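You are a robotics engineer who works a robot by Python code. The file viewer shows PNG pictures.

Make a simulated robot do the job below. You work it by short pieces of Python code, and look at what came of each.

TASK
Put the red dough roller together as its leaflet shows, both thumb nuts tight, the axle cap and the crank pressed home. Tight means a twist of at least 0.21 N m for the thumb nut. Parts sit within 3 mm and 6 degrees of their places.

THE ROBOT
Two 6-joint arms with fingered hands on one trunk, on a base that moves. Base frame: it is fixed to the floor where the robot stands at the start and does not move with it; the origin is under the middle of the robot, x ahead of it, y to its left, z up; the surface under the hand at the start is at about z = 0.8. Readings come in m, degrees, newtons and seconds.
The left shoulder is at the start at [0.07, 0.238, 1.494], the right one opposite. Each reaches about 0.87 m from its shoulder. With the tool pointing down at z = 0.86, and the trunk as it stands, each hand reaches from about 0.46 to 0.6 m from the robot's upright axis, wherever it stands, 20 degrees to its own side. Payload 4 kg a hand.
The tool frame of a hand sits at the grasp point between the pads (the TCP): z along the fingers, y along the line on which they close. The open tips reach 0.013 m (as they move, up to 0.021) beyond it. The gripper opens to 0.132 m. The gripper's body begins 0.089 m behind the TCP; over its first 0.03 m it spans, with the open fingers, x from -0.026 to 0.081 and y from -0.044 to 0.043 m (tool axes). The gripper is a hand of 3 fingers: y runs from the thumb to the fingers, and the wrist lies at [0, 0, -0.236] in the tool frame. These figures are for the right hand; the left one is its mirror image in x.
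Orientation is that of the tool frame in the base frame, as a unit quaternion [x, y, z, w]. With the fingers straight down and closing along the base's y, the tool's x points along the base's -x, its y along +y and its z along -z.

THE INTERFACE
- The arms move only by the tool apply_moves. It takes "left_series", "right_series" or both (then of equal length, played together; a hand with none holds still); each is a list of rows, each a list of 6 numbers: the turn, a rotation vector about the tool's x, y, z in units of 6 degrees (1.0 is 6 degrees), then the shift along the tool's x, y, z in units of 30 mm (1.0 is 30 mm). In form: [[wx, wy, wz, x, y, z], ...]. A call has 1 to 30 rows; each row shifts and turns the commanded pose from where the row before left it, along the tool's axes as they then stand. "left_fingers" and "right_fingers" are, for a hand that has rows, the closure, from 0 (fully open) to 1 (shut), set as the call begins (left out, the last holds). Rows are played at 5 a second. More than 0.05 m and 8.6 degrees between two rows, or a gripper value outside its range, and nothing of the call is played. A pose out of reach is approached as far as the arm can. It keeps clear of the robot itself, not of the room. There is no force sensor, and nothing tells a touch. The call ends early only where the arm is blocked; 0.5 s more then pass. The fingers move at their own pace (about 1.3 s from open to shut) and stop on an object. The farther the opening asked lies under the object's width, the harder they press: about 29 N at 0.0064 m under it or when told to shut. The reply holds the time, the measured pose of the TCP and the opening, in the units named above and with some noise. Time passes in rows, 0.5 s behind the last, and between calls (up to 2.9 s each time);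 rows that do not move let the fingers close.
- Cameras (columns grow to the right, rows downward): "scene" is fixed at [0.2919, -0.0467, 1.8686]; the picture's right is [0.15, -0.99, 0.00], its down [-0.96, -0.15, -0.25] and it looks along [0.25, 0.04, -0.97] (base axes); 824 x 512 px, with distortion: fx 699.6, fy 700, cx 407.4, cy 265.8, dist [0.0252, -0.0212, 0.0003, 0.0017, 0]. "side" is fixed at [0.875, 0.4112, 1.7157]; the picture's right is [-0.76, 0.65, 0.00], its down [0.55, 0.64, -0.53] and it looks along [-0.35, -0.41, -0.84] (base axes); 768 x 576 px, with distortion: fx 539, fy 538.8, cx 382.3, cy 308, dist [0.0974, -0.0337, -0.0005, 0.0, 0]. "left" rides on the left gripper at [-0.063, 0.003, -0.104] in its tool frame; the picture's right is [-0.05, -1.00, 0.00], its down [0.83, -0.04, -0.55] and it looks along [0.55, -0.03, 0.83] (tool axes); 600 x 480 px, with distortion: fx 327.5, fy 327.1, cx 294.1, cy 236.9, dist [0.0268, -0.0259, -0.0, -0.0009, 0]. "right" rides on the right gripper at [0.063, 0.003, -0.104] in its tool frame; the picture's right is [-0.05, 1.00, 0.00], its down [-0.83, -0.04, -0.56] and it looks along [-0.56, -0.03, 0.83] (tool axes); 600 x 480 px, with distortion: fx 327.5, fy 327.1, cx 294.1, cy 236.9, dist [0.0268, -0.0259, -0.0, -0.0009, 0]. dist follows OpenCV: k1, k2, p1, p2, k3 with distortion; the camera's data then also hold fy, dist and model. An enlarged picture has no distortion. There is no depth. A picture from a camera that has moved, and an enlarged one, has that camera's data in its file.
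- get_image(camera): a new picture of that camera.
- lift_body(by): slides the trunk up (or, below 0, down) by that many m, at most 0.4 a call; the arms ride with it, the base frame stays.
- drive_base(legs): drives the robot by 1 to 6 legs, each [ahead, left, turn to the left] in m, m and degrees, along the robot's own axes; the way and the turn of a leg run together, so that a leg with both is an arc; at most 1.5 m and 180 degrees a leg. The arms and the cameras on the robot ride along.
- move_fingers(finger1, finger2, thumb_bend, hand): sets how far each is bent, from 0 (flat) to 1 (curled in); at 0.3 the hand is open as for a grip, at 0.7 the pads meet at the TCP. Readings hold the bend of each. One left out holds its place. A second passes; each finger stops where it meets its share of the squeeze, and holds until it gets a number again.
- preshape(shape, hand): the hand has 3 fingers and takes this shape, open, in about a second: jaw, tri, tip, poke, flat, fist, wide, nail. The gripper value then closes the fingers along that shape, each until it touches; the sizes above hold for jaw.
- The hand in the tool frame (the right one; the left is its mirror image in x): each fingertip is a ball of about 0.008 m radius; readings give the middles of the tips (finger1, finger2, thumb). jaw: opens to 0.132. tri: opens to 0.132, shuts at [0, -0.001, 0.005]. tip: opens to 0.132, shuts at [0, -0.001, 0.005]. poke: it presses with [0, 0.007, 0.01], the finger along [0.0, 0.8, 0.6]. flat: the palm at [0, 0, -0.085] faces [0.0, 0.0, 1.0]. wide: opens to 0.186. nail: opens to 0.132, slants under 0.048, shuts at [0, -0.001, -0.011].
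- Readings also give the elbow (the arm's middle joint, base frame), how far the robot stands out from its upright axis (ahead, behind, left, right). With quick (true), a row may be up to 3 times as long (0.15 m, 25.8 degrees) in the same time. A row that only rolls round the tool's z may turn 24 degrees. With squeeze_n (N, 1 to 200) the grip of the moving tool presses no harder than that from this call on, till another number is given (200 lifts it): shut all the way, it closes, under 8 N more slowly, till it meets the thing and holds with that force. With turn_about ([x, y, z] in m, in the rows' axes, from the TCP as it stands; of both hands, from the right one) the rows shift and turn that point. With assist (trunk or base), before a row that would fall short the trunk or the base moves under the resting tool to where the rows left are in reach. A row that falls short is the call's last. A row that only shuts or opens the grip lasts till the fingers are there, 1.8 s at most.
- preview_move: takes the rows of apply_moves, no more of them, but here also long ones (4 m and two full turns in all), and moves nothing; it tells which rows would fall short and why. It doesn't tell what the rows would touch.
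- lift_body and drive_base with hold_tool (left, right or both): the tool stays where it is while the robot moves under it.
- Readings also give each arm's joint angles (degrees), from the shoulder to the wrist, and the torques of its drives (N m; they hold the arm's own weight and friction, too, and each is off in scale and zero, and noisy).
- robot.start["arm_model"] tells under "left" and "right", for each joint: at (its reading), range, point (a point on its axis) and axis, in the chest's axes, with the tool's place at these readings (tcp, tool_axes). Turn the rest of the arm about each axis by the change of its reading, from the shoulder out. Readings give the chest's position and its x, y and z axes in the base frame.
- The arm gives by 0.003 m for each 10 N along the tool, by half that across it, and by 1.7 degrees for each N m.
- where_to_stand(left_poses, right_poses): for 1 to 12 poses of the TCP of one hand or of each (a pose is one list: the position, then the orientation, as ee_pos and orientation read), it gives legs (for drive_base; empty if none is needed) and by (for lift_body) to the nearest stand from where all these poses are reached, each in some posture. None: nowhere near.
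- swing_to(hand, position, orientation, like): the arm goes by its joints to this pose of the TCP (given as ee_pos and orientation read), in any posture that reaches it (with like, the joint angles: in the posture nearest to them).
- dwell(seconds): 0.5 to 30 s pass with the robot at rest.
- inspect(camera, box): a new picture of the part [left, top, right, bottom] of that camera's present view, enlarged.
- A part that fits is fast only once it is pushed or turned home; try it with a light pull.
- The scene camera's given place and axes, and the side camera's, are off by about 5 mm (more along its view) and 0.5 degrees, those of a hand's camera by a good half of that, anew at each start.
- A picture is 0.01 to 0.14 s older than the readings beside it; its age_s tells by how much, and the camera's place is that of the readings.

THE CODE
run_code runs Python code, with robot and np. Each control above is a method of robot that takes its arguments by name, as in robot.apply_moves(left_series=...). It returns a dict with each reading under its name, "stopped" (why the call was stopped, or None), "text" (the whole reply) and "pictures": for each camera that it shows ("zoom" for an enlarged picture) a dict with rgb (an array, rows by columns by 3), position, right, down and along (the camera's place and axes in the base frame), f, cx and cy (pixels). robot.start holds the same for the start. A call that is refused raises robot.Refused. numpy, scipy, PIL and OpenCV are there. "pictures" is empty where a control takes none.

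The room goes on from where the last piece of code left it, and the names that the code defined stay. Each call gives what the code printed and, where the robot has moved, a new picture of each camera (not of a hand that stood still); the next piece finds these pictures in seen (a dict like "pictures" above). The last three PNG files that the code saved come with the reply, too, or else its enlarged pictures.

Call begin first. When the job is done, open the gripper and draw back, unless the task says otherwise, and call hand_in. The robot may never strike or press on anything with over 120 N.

Request:
begin()

```text
The code runs in /workdir/runs/start0.
time: 0.0
left_ee_pos: [0.5347, 0.2691, 1.0317]
left_orientation: [-0.001, 1.0, 0.0, -0.001]
left_gripper_width: 0.1319
left_shape: jaw
left_bend: [0.3, 0.3, 0.3]
left_fingertips: [[-0.0119, 0.0741, 0.0053], [0.0126, 0.0745, 0.0051], [0.0002, -0.075, 0.0047]]
left_joint angles: [22.7, 4.7, 0.0, 83.3, 4.6, -105.9, 89.5]
left_joint torques: [11.54, 1.18, 0.81, 6.44, 0.05, 0.02, 0.0]
left_elbow: [0.2206, 0.2645, 1.2091]
right_ee_pos: [0.4742, -0.2027, 1.0573]
right_orientation: [0.0, 1.0, 0.0, 0.0]
right_gripper_width: 0.1317
right_shape: jaw
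right_bend: [0.3, 0.3, 0.3]
right_fingertips: [[0.0117, 0.074, 0.0045], [-0.0124, 0.0736, 0.0048], [-0.0003, -0.0749, 0.0038]]
right_joint angles: [13.3, -6.9, 0.0, 101.1, -7.3, -114.3, -91.4]
right_joint torques: [7.68, -0.99, 0.41, 3.91, 0.14, 0.07, -0.06]
right_elbow: [0.1723, -0.198, 1.1905]
trunk travel left (down, up): [-0.94, 0.0]
robot x, y, heading: [-0.0012, -0.0006, 0.0]
stands out: [0.622, 0.235, 0.353, 0.298]
chest position: [0.004, 0.0011, 1.495]
chest axes: [[1.0, 0.0, -0.0025], [0.0, 1.0, -0.0003], [0.0025, 0.0003, 1.0]]
at 0 s; pictures: scene, right, left, side
```

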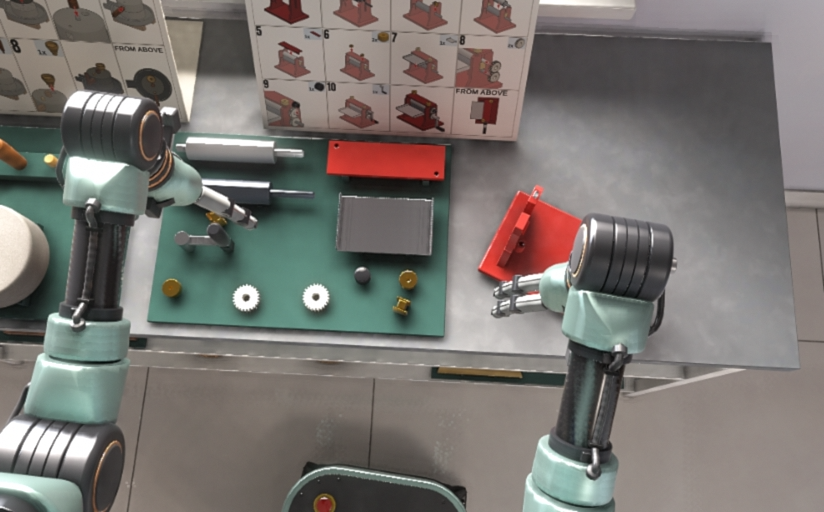

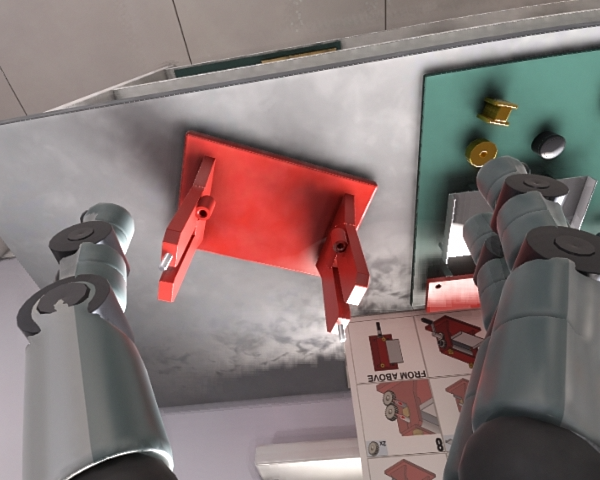

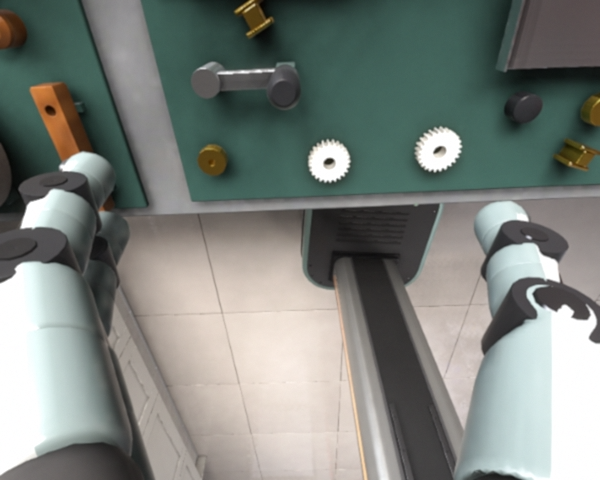

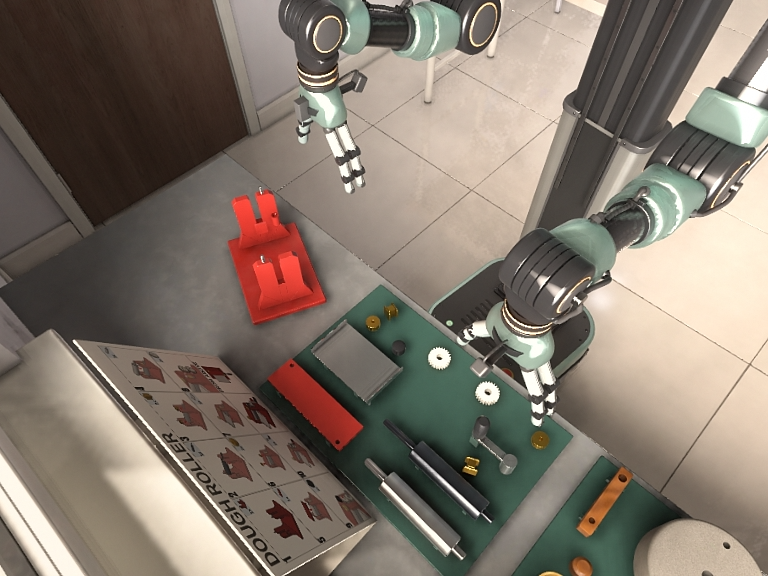

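```python
from PIL import Image
import cv2, json
print(robot.start.keys())
print(json.dumps(robot.start['arm_model']))
def save(img,name): Image.fromarray(np.asarray(img).astype(np.uint8)).save(name)
r=robot.inspect(camera='scene',box=[240,0,540,145]); save(r['pictures']['zoom']['rgb'],'a.png')
print({k:v for k,v in r['pictures']['zoom'].items() if k!='rgb'}, r['pictures']['zoom']['rgb'].shape)
r=robot.inspect(camera='side',box=[60,320,390,576]); save(r['pictures']['zoom']['rgb'],'b.png')
print({k:v for k,v in robot.start['pictures']['scene'].items() if k!='rgb'})
print(r['text'])
```

```text
dict_keys(['stopped', 'text', 'time', 'left_ee_pos', 'left_orientation', 'left_gripper_width', 'left_shape', 'left_bend', 'left_fingertips', 'left_joint angles', 'left_joint torques', 'left_elbow', 'right_ee_pos', 'right_orientation', 'right_gripper_width', 'right_shape', 'right_bend', 'right_fingertips', 'right_joint angles', 'right_joint torques', 'right_elbow', 'trunk travel left (down, up)', 'robot x, y, heading', 'stands out', 'chest position', 'chest axes', 'pictures', 'arm_model'])
{"left": {"at": [22.66, 4.73, 0.0, 83.33, 4.56, -105.93, 89.47], "range": [[-66.0, 170.0], [-23.0, 147.0], [0.0, 0.0], [2.0, 144.0], [-164.0, 164.0], [-115.0, 115.0], [-172.0, 172.0]], "point": [[0.0662, 0.1675, 0.0007], [0.0662, 0.2373, 0.0007], [0.1033, 0.2452, -0.0877], [0.2176, 0.2638, -0.2822], [0.3228, 0.2672, -0.2827], [0.5289, 0.2692, -0.223], [0.5291, 0.2692, -0.278]], "axis": [[0.0, -1.0, -0.0003], [0.9218, -0.0001, 0.3876], [0.0, 0.0, 0.0], [0.032, -0.9966, -0.0763], [-0.9604, -0.0095, -0.2783], [0.0098, -1.0, 0.0002], [-0.004, 0.0001, 1.0]], "slides": [false, false, false, false, false, false, false], "tcp": [0.5298, 0.2692, -0.4594], "tool_axes": [[-1.0, -0.0006, -0.004], [-0.0006, 1.0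, -0.0001], [0.004, -0.0001, -1.0]]}, "right": {"at": [13.3, -6.86, 0.0, 101.14, -7.33, -114.27, -91.44], "range": [[-66.0, 170.0], [-23.0, 147.0], [0.0, 0.0], [2.0, 144.0], [-164.0, 164.0], [-115.0, 115.0], [-172.0, 172.0]], "point": [[0.0662, -0.1683, 0.0006], [0.0662, -0.2381, 0.0005], [0.0884, -0.2265, -0.0923], [0.1693, -0.1997, -0.302], [0.2736, -0.1985, -0.2871], [0.4687, -0.2035, -0.1982], [0.4689, -0.2035, -0.2532]], "axis": [[0.0, -1.0, -0.0003], [-0.9726, 0.0001, -0.2326], [0.0, 0.0, 0.0], [0.0278, -0.9928, -0.1165], [0.9097, -0.0232, 0.4147], [-0.0253, -0.9997, -0.0003], [0.0041, 0.0002, -1.0]], "slides": [false, false, false, false, false, false, false], "tcp": [0.4696, -0.2034, -0.4345], "tool_axes": [[-1.0, 0.0001, -0.0041], [0.0001, 1.0, 0.0002], [0.0041, 0.0002, -1.0]]}}
{'position': array([ 0.2919, -0.0467,  1.8686]), 'right': array([ 0.1505, -0.9886,  0.    ]), 'down': array([-0.9563, -0.1455, -0.2536]), 'along': array([ 0.2507,  0.0381, -0.9673]), 'f': 1924.2, 'cx': 460.2, 'cy': 732.3, 'age_s': 0.081} (511, 824, 3)
{'position': array([ 0.2919, -0.0467,  1.8686]), 'right': array([ 0.1505, -0.9886,  0.    ]), 'down': array([-0.9563, -0.1455, -0.2536]), 'along': array([ 0.2507,  0.0381, -0.9673]), 'f': 699.6, 'cx': 407.4, 'cy': 265.8, 'fy': 700.0, 'dist': array([ 0.0252, -0.0212,  0.0003,  0.0017,  0.    ]), 'model': 'radial', 'age_s': 0.081}
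2.30 times; it has an f, cx and cy of its own
at 0 s; pictures: a.png, b.png
```

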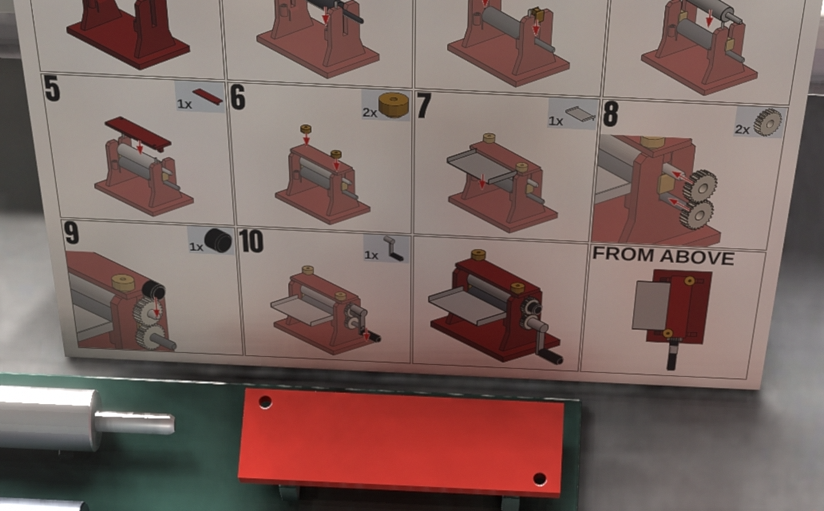

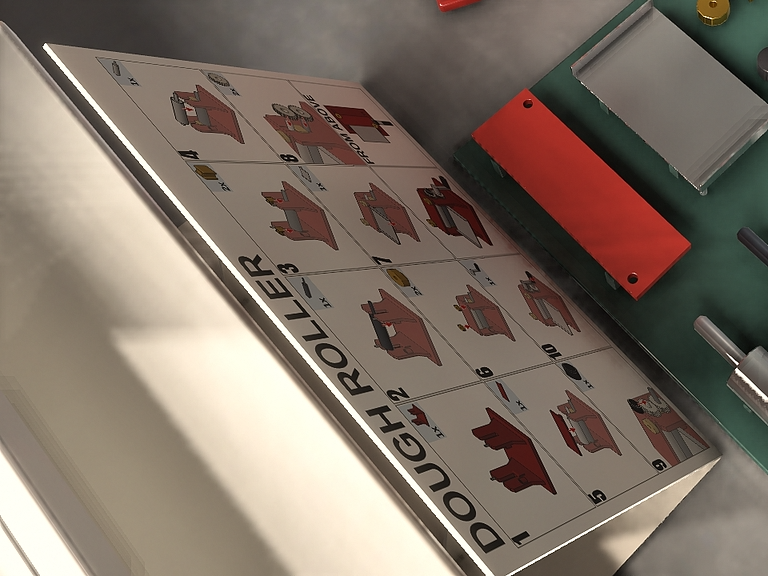

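```python
def zoom(cam,box,name=None):
    r=robot.inspect(camera=cam,box=[int(b) for b in box]); p=r['pictures']['zoom']
    if name: save(p['rgb'],name)
    return p
zoom('scene',[250,20,400,110],'a.png');zoom('scene',[385,25,530,115],'b.png');zoom('scene',[255,70,400,140],'c.png')
```

```text
at 0 s; pictures: a.png, b.png, c.png
```

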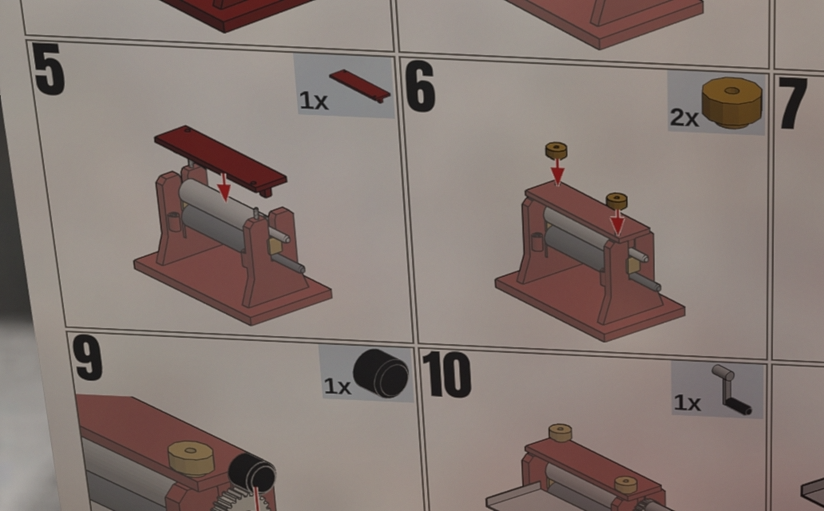

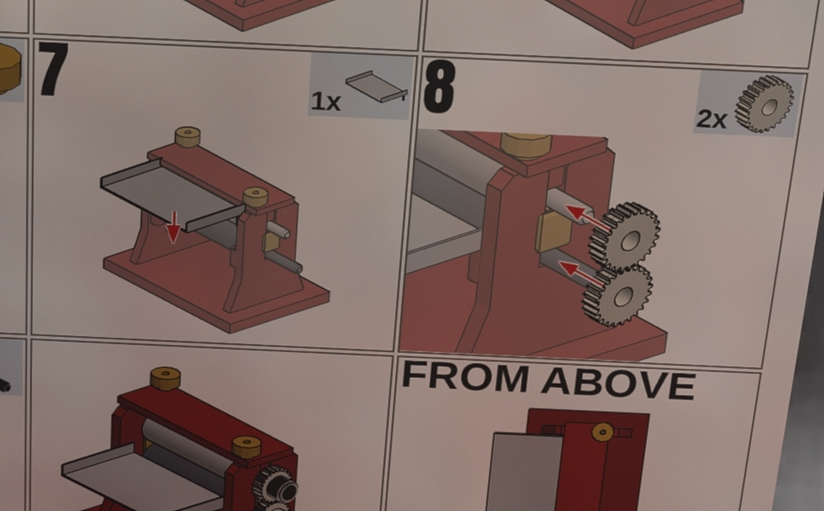

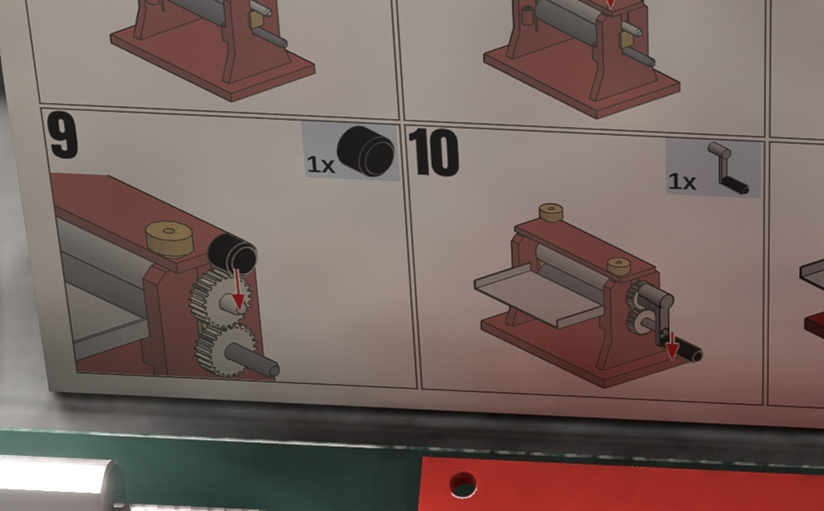

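```python
zoom('scene',[385,75,525,145],'a.png');zoom('scene',[250,0,390,40],'b.png');zoom('scene',[385,0,535,45],'c.png')
```

```text
at 0 s; pictures: a.png, b.png, c.png
```

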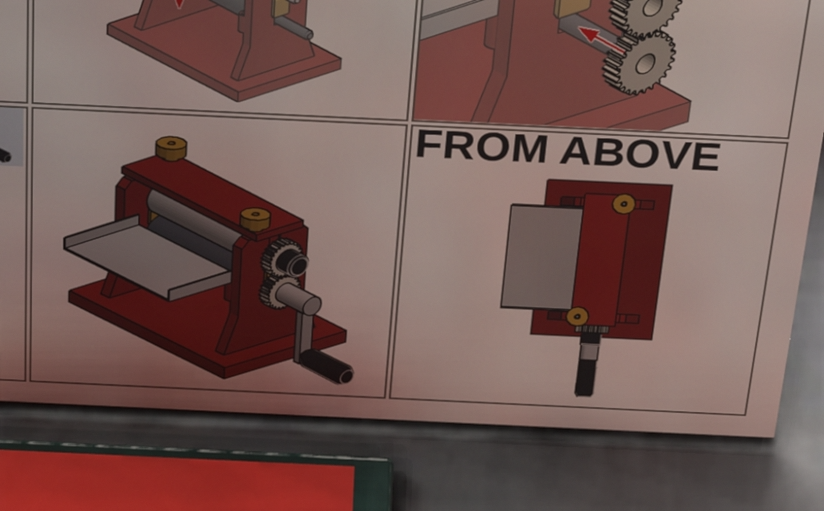

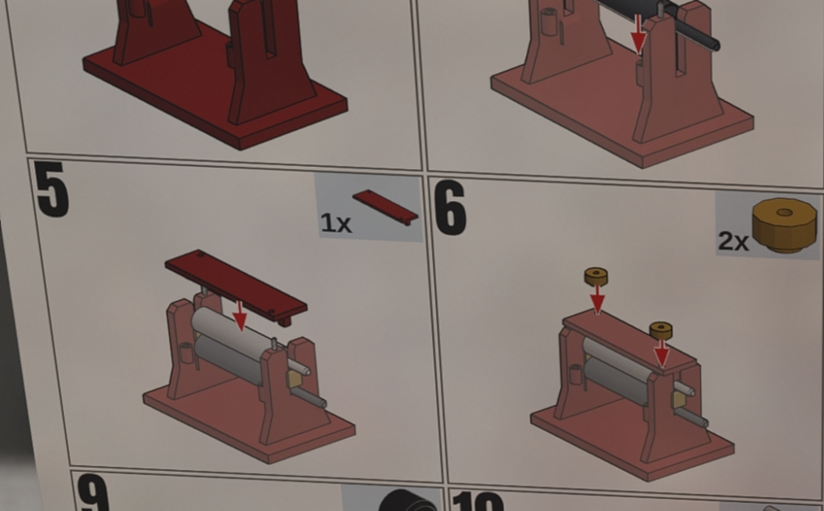

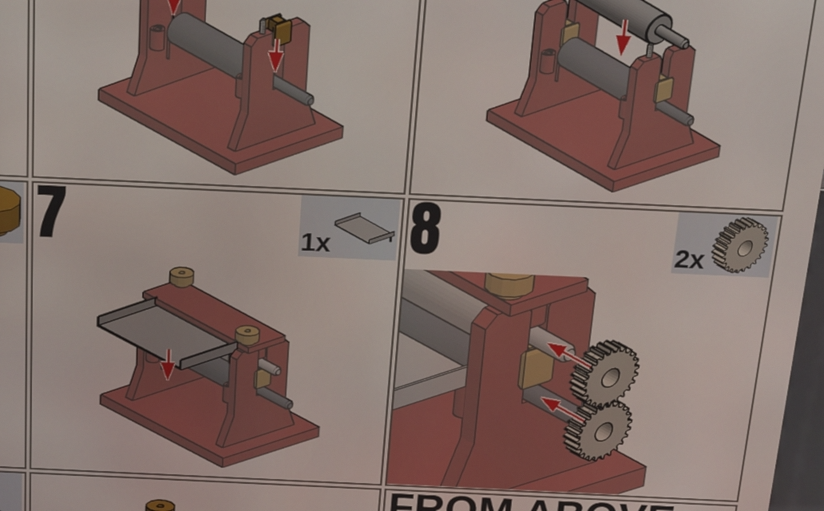

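```python
def ray(p,u,v):
    if 'dist' in p and p.get('dist') is not None:
        K=np.array([[p['f'],0,p['cx']],[0,p.get('fy',p['f']),p['cy']],[0,0,1.]])
        x,y=cv2.undistortPoints(np.array([[[u,v]]],float),K,np.array(p['dist'],float))[0,0]
    else:
        x=(u-p['cx'])/p['f'];y=(v-p['cy'])/p.get('fy',p['f'])
    d=x*np.array(p['right'])+y*np.array(p['down'])+np.array(p['along'])
    return np.array(p['position'],float),d/np.linalg.norm(d)
def proj(p,X):
    X=np.atleast_2d(np.array(X,float))-p['position']
    c=np.stack([X@p['right'],X@p['down'],X@p['along']],1)
    K=np.array([[p['f'],0,p['cx']],[0,p.get('fy',p['f']),p['cy']],[0,0,1.]])
    d=np.array(p['dist'],float) if p.get('dist') is not None else np.zeros(5)
    uv=cv2.projectPoints(c,np.zeros(3),np.zeros(3),K,d)[0][:,0]
    return uv if len(uv)>1 else uv[0]
def onz(p,u,v,z):
    o,d=ray(p,u,v); return o+d*(z-o[2])/d[2]
def tri(*obs):
    A=np.zeros((3,3));b=np.zeros(3);rs=[]
    for p,u,v in obs:
        o,d=ray(p,u,v);M=np.eye(3)-np.outer(d,d);A+=M;b+=M@o;rs.append((o,M))
    X=np.linalg.solve(A,b)
    return X,[round(float(np.linalg.norm(M@(X-o))),4) for o,M in rs]
np.set_printoptions(precision=4,suppress=True,linewidth=160)
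S0=robot.start['pictures']
# leaflet corners in the side picture
pz=zoom('side',[60,320,390,576])
def z2s(u,v): 
    o,d=ray(pz,u,v); return o+d
TR=z2s(45,45);BR=z2s(362,80);BL=z2s(722,455);TL=z2s(490,585)
def rect(box,name,xr,yr):
    p=zoom('side',box)
    src=np.array([proj(p,q) for q in (TL,TR,BR,BL)],np.float32)
    W,H=2400,2000
    M=cv2.getPerspectiveTransform(src,np.array([[0,0],[W,0],[W,H],[0,H]],np.float32))
    out=cv2.warpPerspective(p['rgb'],M,(W,H),flags=cv2.INTER_CUBIC)
    out=out[yr[0]:yr[1],xr[0]:xr[1]]
    out=np.clip(out.astype(float)*1.8,0,255)
    save(out,name)
rect([180,430,320,570],'a.png',(0,1250),(0,900))
rect([80,335,220,465],'b.png',(1150,2400),(0,900))
```

```text
at 0 s; pictures: a.png, b.png
```

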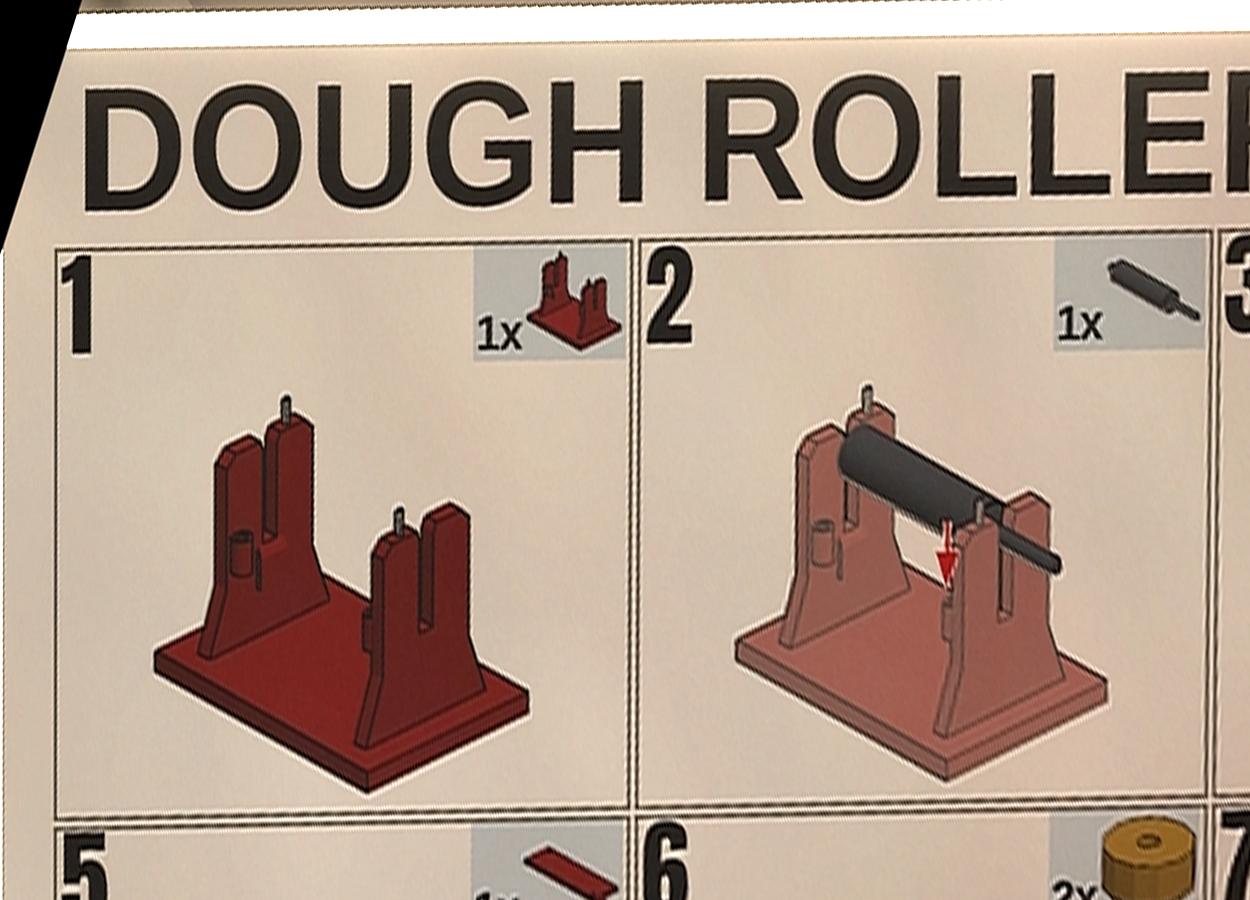

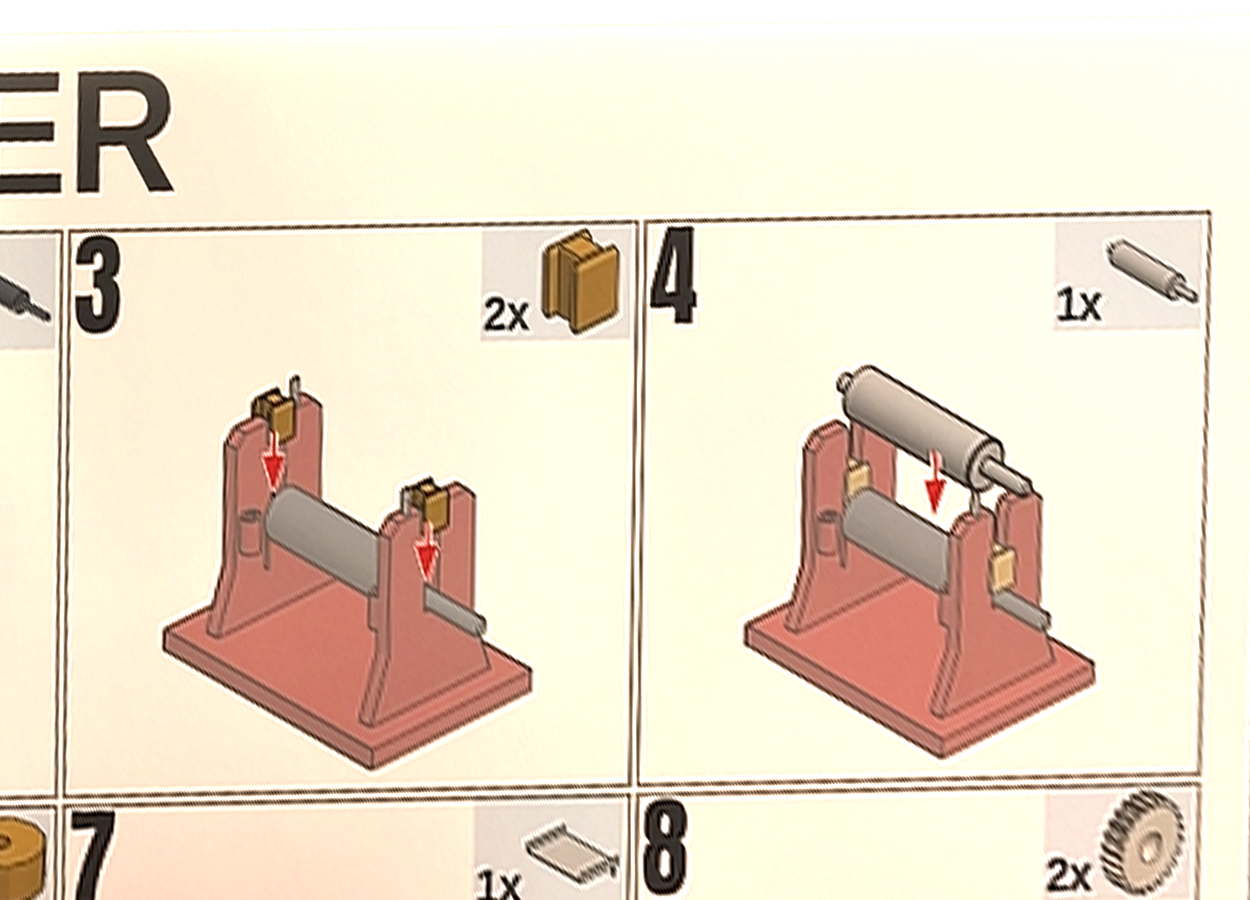

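```python
zoom('side',[210,175,350,330],'a.png');zoom('right',[140,110,400,350],'b.png');zoom('scene',[310,130,470,335],'c.png')
```

```text
at 0 s; pictures: a.png, b.png, c.png
```

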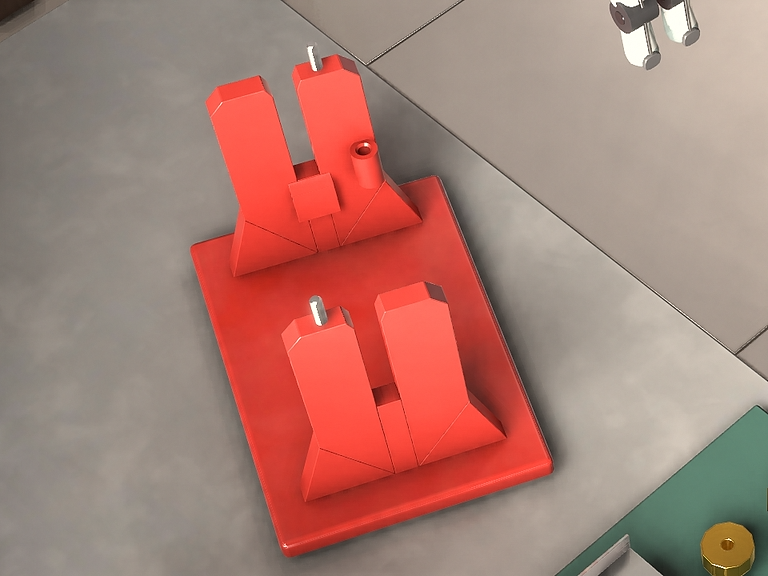

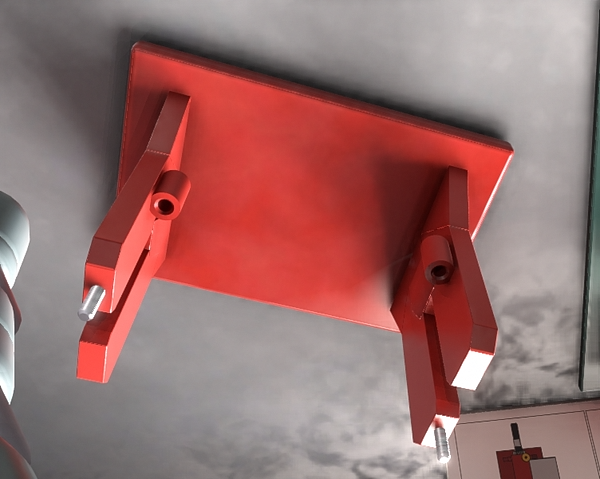

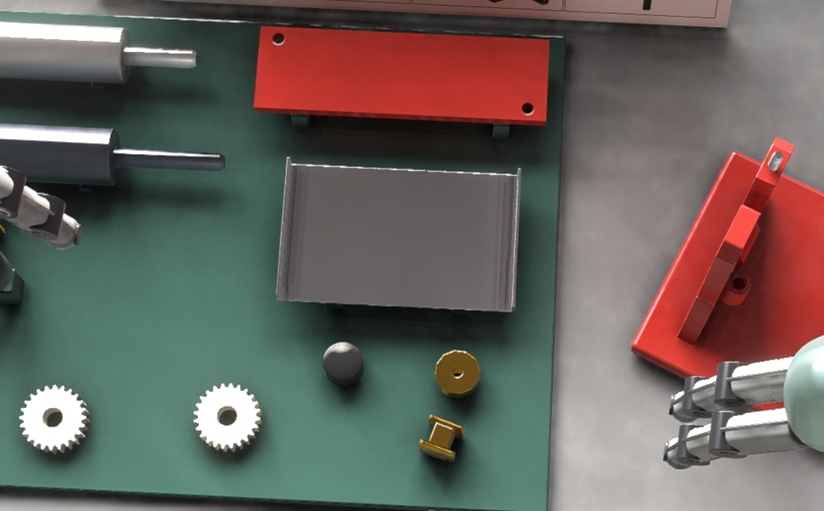

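```python
zoom('side',[350,390,560,570],'a.png');zoom('left',[170,0,380,190],'b.png');zoom('side',[260,290,460,455],'c.png')
```

```text
at 0 s; pictures: a.png, b.png, c.png
```

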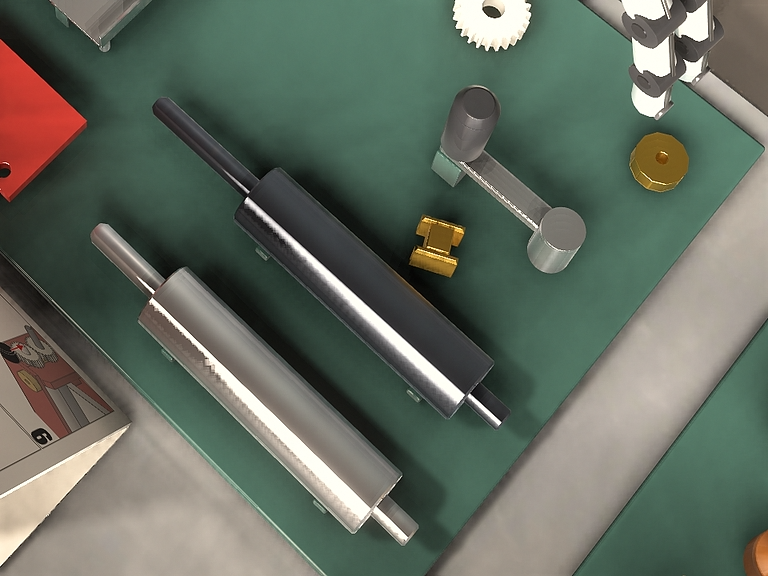

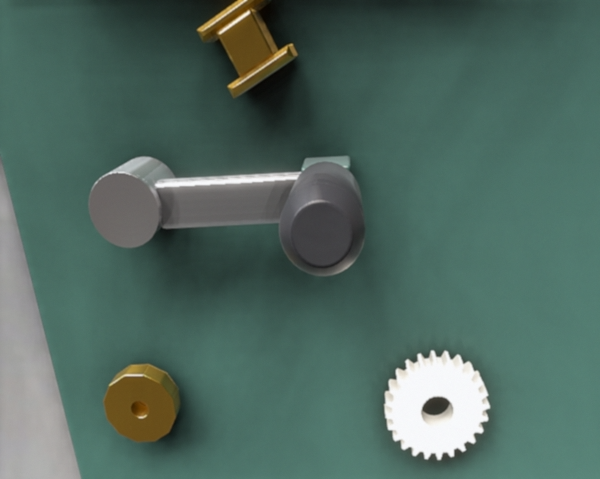

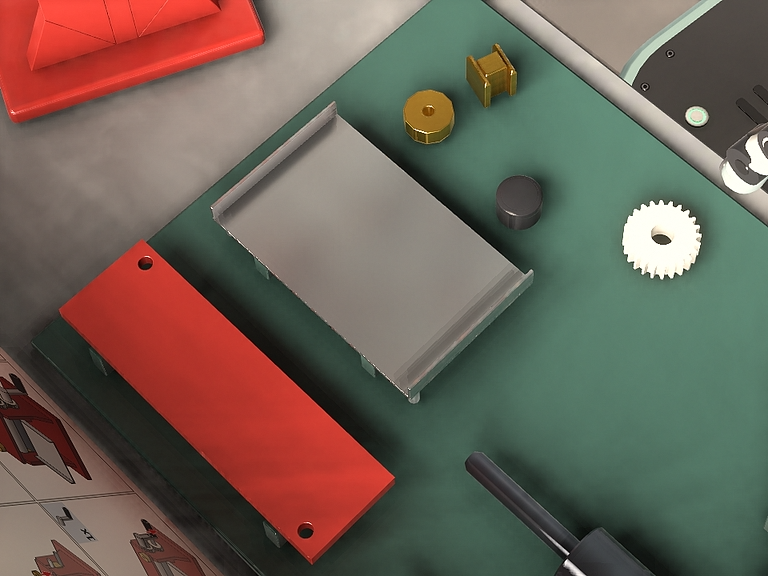

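```python
import time
r=robot.get_image(camera='right'); print(r.keys()); print(r['text'])
pa=zoom('side',[210,175,350,330]);pb=zoom('right',[140,110,400,350]);pc=zoom('scene',[310,130,470,335])
print('studR',tri((pa,311,48),(pb,86,315)))
print('studL',tri((pa,316,299),(pb,444,460),(pc,778,155)))
print('sockR',tri((pa,364,149),(pb,165,206)))
print('sockL',tri((pb,438,271),(pc,739,284)))
print('base near L',tri((pa,552,460),(pb,513,150),(pc,633,346)))
print('base near R',tri((pa,438,177),(pb,134,45)))
print('base far L',tri((pa,284,547),(pc,733,153)))
pd=zoom('side',[260,290,460,455])
for n,a,b in [('nutR',(428,110),(458,373)),('gearR',(661,236),(227,415)),('cap',(519,194),(343,359)),('holeR',(146,263),(528,108)),('holeL',(306,530),(278,38)),('matcorner',(33,343),(565,37)),('trayNR',(334,103),(514,311)),('trayNL',(532,271),(277,299))]:
    print(n,tri((pd,*a),(pc,*b)))
```

```text
dict_keys(['stopped', 'text', 'taken', 'pictures'])
taken
studR (array([ 0.5652, -0.3073,  0.9655]), [0.0016, 0.0016])
studL (array([ 0.6551, -0.1695,  0.9665]), [0.0021, 0.0011, 0.0013])
sockR (array([ 0.5573, -0.2916,  0.8963]), [0.0016, 0.0016])
sockL (array([ 0.6002, -0.166 ,  0.8986]), [0.0, 0.0])
base near L (array([ 0.5762, -0.1137,  0.8142]), [0.0025, 0.0009, 0.0019])
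base near R (array([ 0.5051, -0.3162,  0.8138]), [0.0022, 0.0022])
base far L (array([ 0.7141, -0.1624,  0.811 ]), [0.0012, 0.0012])
nutR (array([ 0.5408, -0.009 ,  0.8204]), [0.0017, 0.0017])
gearR (array([0.4946, 0.1285, 0.8135]), [0.0019, 0.0019])
cap (array([0.5384, 0.063 , 0.8215]), [0.0023, 0.0023])
holeR (array([ 0.7156, -0.0276,  0.833 ]), [0.0016, 0.0016])
holeL (array([0.7399, 0.1378, 0.8321]), [0.0013, 0.0013])
matcorner (array([ 0.782 , -0.044 ,  0.8013]), [0.0018, 0.0018])
trayNR (array([ 0.5818, -0.0382,  0.835 ]), [0.001, 0.001])
trayNL (array([0.5674, 0.1072, 0.8349]), [0.001, 0.001])
at 0 s; pictures: 021_zoom.png, 022_zoom.png, 023_zoom.png
```

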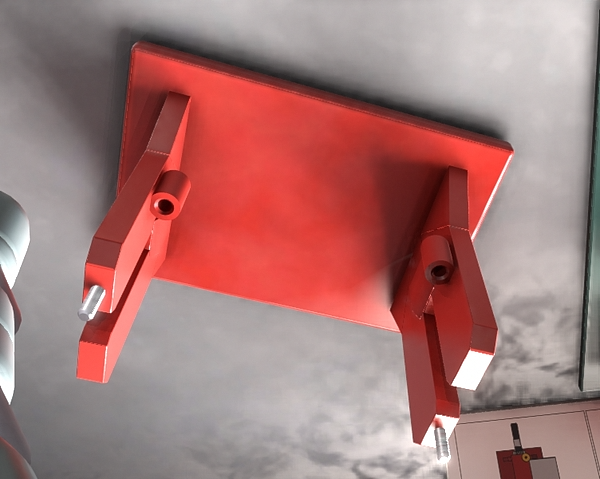

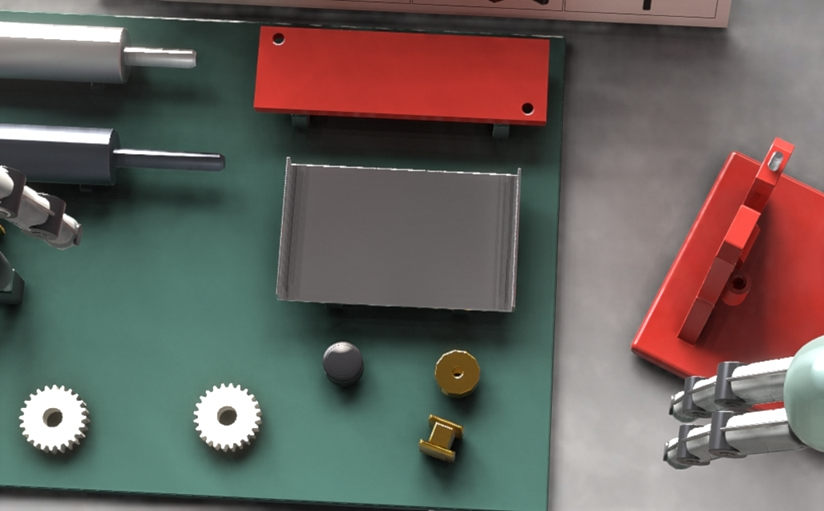

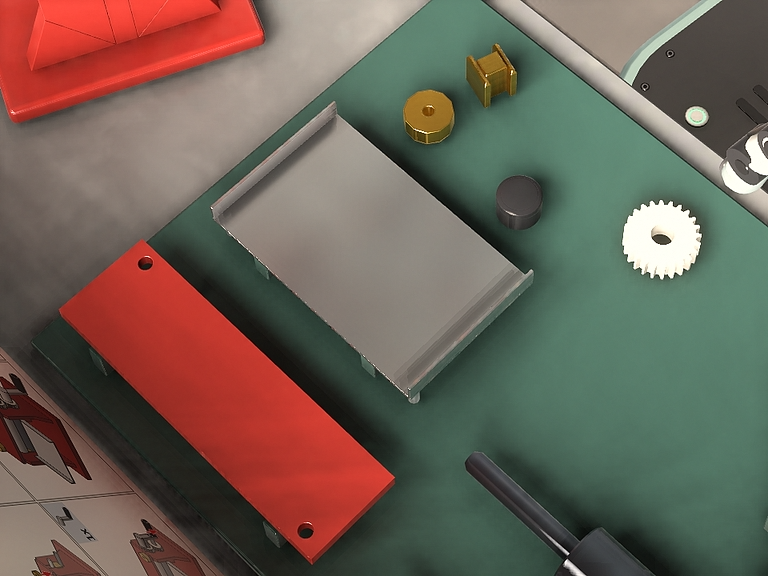

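```python
from scipy.spatial.transform import Rotation as Rot
from scipy.optimize import least_squares
AM=robot.start['arm_model']
def fk_chest(hand,q,allpts=False):
    m=AM[hand]; T=np.eye(4); pts=[]
    for i in range(7):
        a=np.array(m['axis'][i]); p=np.array(m['point'][i])
        pts.append(T[:3,:3]@p+T[:3,3])
        if np.linalg.norm(a)<0.5: continue
        R=Rot.from_rotvec(a/np.linalg.norm(a)*np.radians(q[i]-m['at'][i])).as_matrix()
        Ti=np.eye(4);Ti[:3,:3]=R;Ti[:3,3]=p-R@p
        T=T@Ti
    P=T[:3,:3]@np.array(m['tcp'])+T[:3,3]; R=T[:3,:3]@np.array(m['tool_axes']).T
    return (P,R,pts) if allpts else (P,R)
IDX=[0,1,3,4,5,6]
def ik(hand,P,R,chest,yaw=0,q0=None,n=1):
    Rc=Rot.from_euler('z',yaw,degrees=True).as_matrix()
    Pc=Rc.T@(np.array(P)-chest);Rr=Rc.T@R
    m=AM[hand];lo=np.array([m['range'][i][0] for i in IDX]);hi=np.array([m['range'][i][1] for i in IDX])
    def full(x):
        q=np.zeros(7);q[IDX]=x;return q
    def f(x):
        p,r=fk_chest(hand,full(x)); return np.r_[p-Pc,0.2*Rot.from_matrix(r@Rr.T).as_rotvec()]
    sols=[];rng=np.random.default_rng(0)
    for k in range(n):
        x0=np.array(q0 if q0 is not None else m['at'])[IDX] if k==0 else rng.uniform(lo,hi)
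        x0=np.clip(x0,lo+.01,hi-.01)
        s=least_squares(f,x0,bounds=(lo,hi),x_scale=30,max_nfev=60)
        e=np.linalg.norm(s.fun)
        if n==1: return np.round(full(s.x),1),round(e,4)
        if e<1e-3 and not any(np.abs(full(s.x)-t).max()<2 for t in sols): sols.append(np.round(full(s.x),1))
    return sols
def Rz(a): return Rot.from_euler('z',a,degrees=True).as_matrix()
def Ry(a): return Rot.from_euler('y',a,degrees=True).as_matrix()
def Rx(a): return Rot.from_euler('x',a,degrees=True).as_matrix()
RD=np.diag([-1.,1,-1])
def down(yaw): return Rz(yaw)@RD
print(onz(S0['scene'],370,465,0.25),onz(S0['scene'],370,465,0.15),onz(S0['scene'],370,346,0.8),onz(S0['scene'],795,367,0.8),onz(S0['scene'],520,140,0.8),onz(S0['scene'],265,127,0.8))
for n,uv in [('dark L',(180,188)),('dark R',(270,193)),('light L',(186,149)),('light R',(274,153))]: print(n,onz(S0['scene'],*uv,0.825))
pe=zoom('side',[350,390,560,570])
print(tri((pe,98,232),(pc,196,60)),tri((pe,160,104),(pc,224,162)))
print('leaflet top',tri((S0['side'],75,341),(S0['side'],75,341.01))[0] if 0 else '')
for cz in (1.495,1.4,1.3):
  for x in (0.45,0.5,0.55,0.6,0.65,0.7):
    print(cz,x,[ik('right',[x,-0.24,z],down(-20),np.array([0,0,cz])) for z in (0.82,1.02)])
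```

```text
[0.2468 0.0306 0.25  ] [0.2441 0.0354 0.15  ] [0.4347 0.033  0.8   ] [ 0.5009 -0.6064  0.8   ] [ 0.8094 -0.1563  0.8   ] [0.7691 0.2657 0.8   ]
dark L [0.6341 0.3703 0.825 ]
dark R [0.6474 0.2277 0.825 ]
light L [0.7008 0.3762 0.825 ]
light R [0.7155 0.2349 0.825 ]
(array([0.7219, 0.1903, 0.8194]), [0.0017, 0.0017]) (array([0.6543, 0.1595, 0.8218]), [0.0024, 0.0024])
leaflet top 
1.495 0.45 [(array([ 11.8,   0.2,   0. ,  58.9,   0.2, -70.8, -70.1]), np.float64(0.0)), (array([   8.1,    0.4,    0. ,  100.6,    0.4, -108.9,  -69.9]), np.float64(0.0))]
1.495 0.5 [(array([ 24.4,   0.2,   0. ,  40.5,   0.2, -65.1, -70.2]), np.float64(0.0)), (array([  16.9,    0.3,    0. ,   89.1,    0.3, -106.1,  -70. ]), np.float64(0.0))]
1.495 0.55 [(array([ 41.8,   0.2,   0. ,  10.8,   0.2, -50.6, -70.2]), np.float64(0.0111)), (array([  26.2,    0.3,    0. ,   75.4,    0.2, -101.7,  -70.1]), np.float64(0.0))]
1.495 0.6 [(array([ 43.4,   0.2,   0. ,  10.8,   0.1, -47.2, -70.2]), np.float64(0.04)), (array([ 36.9,   0.2,   0. ,  58.1,   0.2, -95.2, -70.1]), np.float64(0.0))]
1.495 0.65 [(array([ 44.8,   0.2,   0. ,  10.8,   0.1, -43.8, -70.2]), np.float64(0.0703)), (array([ 53.3,   0.2,   0. ,  28.8,   0.1, -82.2, -70.2]), np.float64(0.0))]
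1.495 0.7 [(array([ 46.1,   0.2,   0. ,  10.8,   0.1, -40.6, -70.1]), np.float64(0.102)), (array([ 63.1,   0.2,   0. ,  10.8,   0.1, -68.5, -70.2]), np.float64(0.0262))]
1.4 0.45 [(array([  6.8,   0.3,   0. ,  83.1,   0.3, -90.1, -70. ]), np.float64(0.0)), (array([   7.9,    1.3,    0. ,  115.1,    1.9, -115. ,  -69.2]), np.float64(0.0346))]
1.4 0.5 [(array([ 16.5,   0.3,   0. ,  70.6,   0.2, -87.2, -70.1]), np.float64(0.0)), (array([  18.4,    0.5,    0. ,  101.9,    0.6, -115. ,  -69.8]), np.float64(0.025))]
1.4 0.55 [(array([ 27.6,   0.2,   0. ,  54. ,   0.2, -81.8, -70.1]), np.float64(0.0)), (array([  29.7,    0.3,    0. ,   86.7,    0.3, -115. ,  -70. ]), np.float64(0.008))]
1.4 0.6 [(array([ 45.6,   0.2,   0. ,  23. ,   0.1, -68.8, -70.2]), np.float64(0.0)), (array([  39.6,    0.3,    0. ,   70.9,    0.2, -110.6,  -70.1]), np.float64(0.0))]
1.4 0.65 [(array([ 52.9,   0.2,   0. ,  10.8,   0.1, -58.4, -70.2]), np.float64(0.0278)), (array([  51.1,    0.2,    0. ,   50.2,    0.1, -101.4,  -70.1]), np.float64(0.0))]
1.4 0.7 [(array([ 53.8,   0.2,   0. ,  10.8,   0.1, -53.5, -70.2]), np.float64(0.0594)), (array([ 71.6,   0.2,   0. ,  10.8,   0. , -80.9, -70.2]), np.float64(0.0074))]
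1.3 0.45 [(array([   7.9,    0.4,    0. ,   99.9,    0.4, -108. ,  -69.9]), np.float64(0.0)), (array([  10.7,  -23. ,    0. ,  126.5,  -39.2, -115. ,  -92.8]), np.float64(0.0746))]
1.3 0.5 [(array([  16.7,    0.3,    0. ,   88.4,    0.3, -105.2,  -70. ]), np.float64(0.0)), (array([  18.8,  -19.3,    0. ,  115.5,  -35.6, -115. ,  -87.1]), np.float64(0.0756))]
1.3 0.55 [(array([  26.1,    0.3,    0. ,   74.7,    0.2, -100.9,  -70.1]), np.float64(0.0)), (array([  30.1,    1.2,    0. ,   98.8,    2. , -115. ,  -69.4]), np.float64(0.0651))]
1.3 0.6 [(array([ 36.9,   0.2,   0. ,  57.2,   0.2, -94.3, -70.1]), np.float64(0.0)), (array([  45.5,    0.3,    0. ,   75.1,    0.3, -115. ,  -70.1]), np.float64(0.0396))]
1.3 0.65 [(array([ 54. ,   0.2,   0. ,  26.4,   0.1, -80.6, -70.2]), np.float64(0.0)), (array([  56.8,    0.2,    0. ,   57.9,    0.1, -114.9,  -70.1]), np.float64(0.0))]
1.3 0.7 [(array([ 62.6,   0.2,   0. ,  10.8,   0.1, -67.8, -70.2]), np.float64(0.0275)), (array([ 74.6,   0.2,   0. ,  22.7,   0. , -97.5, -70.2]), np.float64(0.0))]
at 0 s; pictures: 024_zoom.png
```

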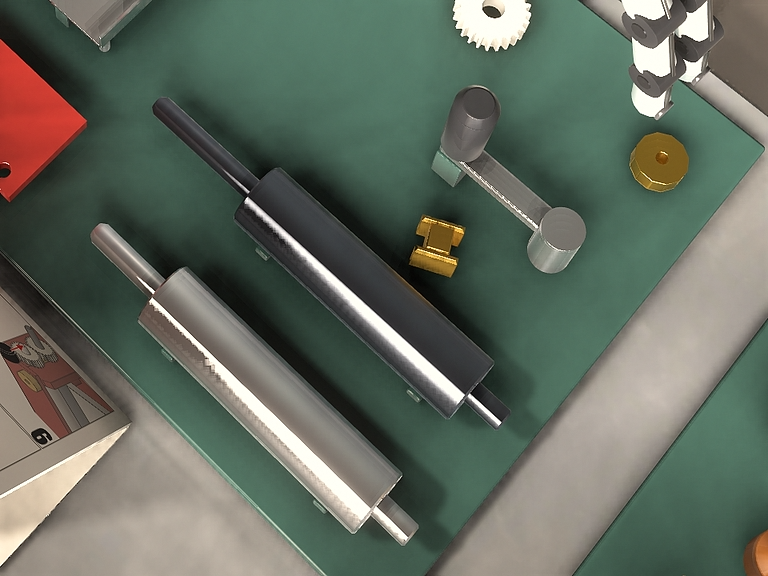

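```python
RS={k:v for k,v in robot.start.items()}
def upd(r):
    for k,v in r.items():
        if k!='pictures': RS[k]=v
    if r.get('stopped'): print('STOPPED:',r['stopped'])
    return r
def pose(h): return np.array(RS[h+'_ee_pos'],float),Rot.from_quat(RS[h+'_orientation']).as_matrix()
def mkrows(P0,R0,P1,R1,sm=0.025,sd=6,nmin=1):
    rv=Rot.from_matrix(R0.T@R1).as_rotvec()
    n=int(max(nmin,np.ceil(np.linalg.norm(P1-P0)/sm-1e-9),np.ceil(np.degrees(np.linalg.norm(rv))/sd-1e-9)))
    rows=[]
    for i in range(n):
        Ri=R0@Rot.from_rotvec(rv*i/n).as_matrix()
        rows.append([float(x) for x in np.r_[np.degrees(rv)/n/6,Ri.T@(P1-P0)/n/0.03]])
    return rows
def play(h,rows,g=None,**kw):
    r=None
    for i in range(0,len(rows),30):
        a={h+'_series':rows[i:i+30]}
        if g is not None: a[h+'_fingers']=float(g)
        r=upd(robot.apply_moves(**a,**kw))
        if r.get('stopped'): break
    return r
def goto(h,P=None,R=None,sm=0.025,sd=6,g=None,nmin=1,**kw):
    P0,R0=pose(h)
    P=P0 if P is None else np.array(P,float); R=R0 if R is None else R
    r=play(h,mkrows(P0,R0,P,R,sm,sd,nmin),g,**kw)
    P1,R1=pose(h)
    e=np.linalg.norm(P1-P); ea=np.degrees(Rot.from_matrix(R1.T@R).magnitude())
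    if e>0.002 or ea>1: print('goto err mm',(P1-P)*1000,'deg',round(ea,2))
    return r
def rel(h,d,sm=0.01,g=None,nmin=1,**kw):
    P0,R0=pose(h); return play(h,mkrows(P0,R0,P0+np.array(d,float),R0,sm,6,nmin),g,**kw)
def st(h):
    P,R=pose(h); print(h,'P',P,'eul',Rot.from_matrix(R@RD.T).as_euler('ZYX',degrees=True).round(2),'w',RS[h+'_gripper_width'],'q',RS[h+'_joint angles'],'tq',RS[h+'_joint torques'],'base',RS['robot x, y, heading'],'chest',RS['chest position'])
def chest(): return np.array(RS['chest position'],float)
def ikn(h,P,R,d=(0,0,0)): return ik(h,P,R,chest()+np.array(d),RS['robot x, y, heading'][2],RS[h+'_joint angles'])
Pl=[0.42,0.46,1.12];Rl=Rz(25)@Ry(-25)@RD
print(ikn('left',Pl,Rl))
r=goto('left',Pl,Rl);st('left');print(r['text'])
r=upd(robot.drive_base(legs=[[0.10,0,0]]));print(r['text'])
```

```text
(array([-31.7,  90. ,   0. , 122.9,  44.5, -55.9, 166.2]), np.float64(0.0053))
goto err mm [ 5.3 -5.6 -5.4] deg 1.16
left P [0.4253 0.4544 1.1146] eul [ 24.15 -24.14   0.27] w 0.1319 q [-31.2, 89.9, 0.0, 122.9, 45.7, -55.3, 164.6] tq [5.92, 8.7, 0.78, 1.34, -0.22, 0.06, -0.06] base [-0.0012, -0.0007, 0.0] chest [0.0038, 0.0014, 1.4941]
time: 2.9
left_ee_pos: [0.4253, 0.4544, 1.1146]
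left_orientation: [-0.205, 0.956, 0.046, 0.204]
left_gripper_width: 0.1319
left_shape: jaw
left_bend: [0.3, 0.3, 0.3]
left_fingertips: [[-0.0119, 0.0741, 0.0053], [0.0126, 0.0745, 0.0051], [0.0002, -0.075, 0.0047]]
left_joint angles: [-31.2, 89.9, 0.0, 122.9, 45.7, -55.3, 164.6]
left_joint torques: [5.92, 8.7, 0.78, 1.34, -0.22, 0.06, -0.06]
left_elbow: [0.097, 0.5596, 1.4775]
left hand out of reach, approached as far as the arm can: row 10 (row 10: the arm can't take that pose from this posture; short by 0.009 m and 1.0 degrees)
right_ee_pos: [0.4744, -0.2022, 1.0565]
right_orientation: [0.0, 1.0, -0.001, 0.0]
right_gripper_width: 0.1317
right_shape: jaw
right_bend: [0.3, 0.3, 0.3]
right_fingertips: [[0.0117, 0.074, 0.0045], [-0.0124, 0.0736, 0.0048], [-0.0003, -0.0749, 0.0038]]
right_joint angles: [13.5, -6.9, 0.0, 101.0, -7.4, -114.4, -91.4]
right_joint torques: [7.53, -1.46, 0.39, 3.65, 0.08, 0.09, -0.09]
right_elbow: [0.1755, -0.1996, 1.19]
left joints allow a turn about the tool's z of: [340.0, -10.0]
trunk travel left (down, up): [-0.94, 0.0]
robot x, y, heading: [-0.0012, -0.0007, 0.0]
stands out: [0.515, 0.235, 0.626, 0.297]
chest position: [0.0038, 0.0014, 1.4941]
chest axes: [[1.0, -0.0002, -0.0019], [0.0002, 1.0, -0.0012], [0.0019, 0.0012, 1.0]]
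time: 4.6
left_ee_pos: [0.5313, 0.4542, 1.1145]
left_orientation: [-0.204, 0.957, 0.046, 0.202]
left_gripper_width: 0.1319
left_shape: jaw
left_bend: [0.3, 0.3, 0.3]
left_fingertips: [[-0.0119, 0.0741, 0.0053], [0.0126, 0.0745, 0.0051], [0.0002, -0.075, 0.0047]]
left_joint angles: [-31.1, 89.8, 0.0, 122.8, 45.7, -55.3, 164.4]
left_joint torques: [4.58, 8.58, 0.69, 1.62, -0.37, 0.0, 0.04]
left_elbow: [0.197, 0.559, 1.4764]
right_ee_pos: [0.5797, -0.2025, 1.0552]
right_orientation: [0.0, 1.0, -0.001, -0.003]
right_gripper_width: 0.1317
right_shape: jaw
right_bend: [0.3, 0.3, 0.3]
right_fingertips: [[0.0117, 0.074, 0.0045], [-0.0124, 0.0736, 0.0048], [-0.0003, -0.0749, 0.0038]]
right_joint angles: [13.5, -6.8, 0.0, 101.0, -7.3, -114.5, -91.4]
right_joint torques: [7.33, -1.45, 0.4, 3.69, 0.05, 0.0, -0.13]
right_elbow: [0.2709, -0.2015, 1.1911]
trunk travel left (down, up): [-0.939, 0.001]
robot x, y, heading: [0.0991, 0.0019, 0.0]
stands out: [0.518, 0.235, 0.626, 0.297]
chest position: [0.1082, 0.002, 1.4935]
chest axes: [[1.0, -0.0001, -0.0049], [0.0001, 1.0, -0.0012], [0.0049, 0.0012, 1.0]]
at 5 s; pictures: scene, right, left, side
```

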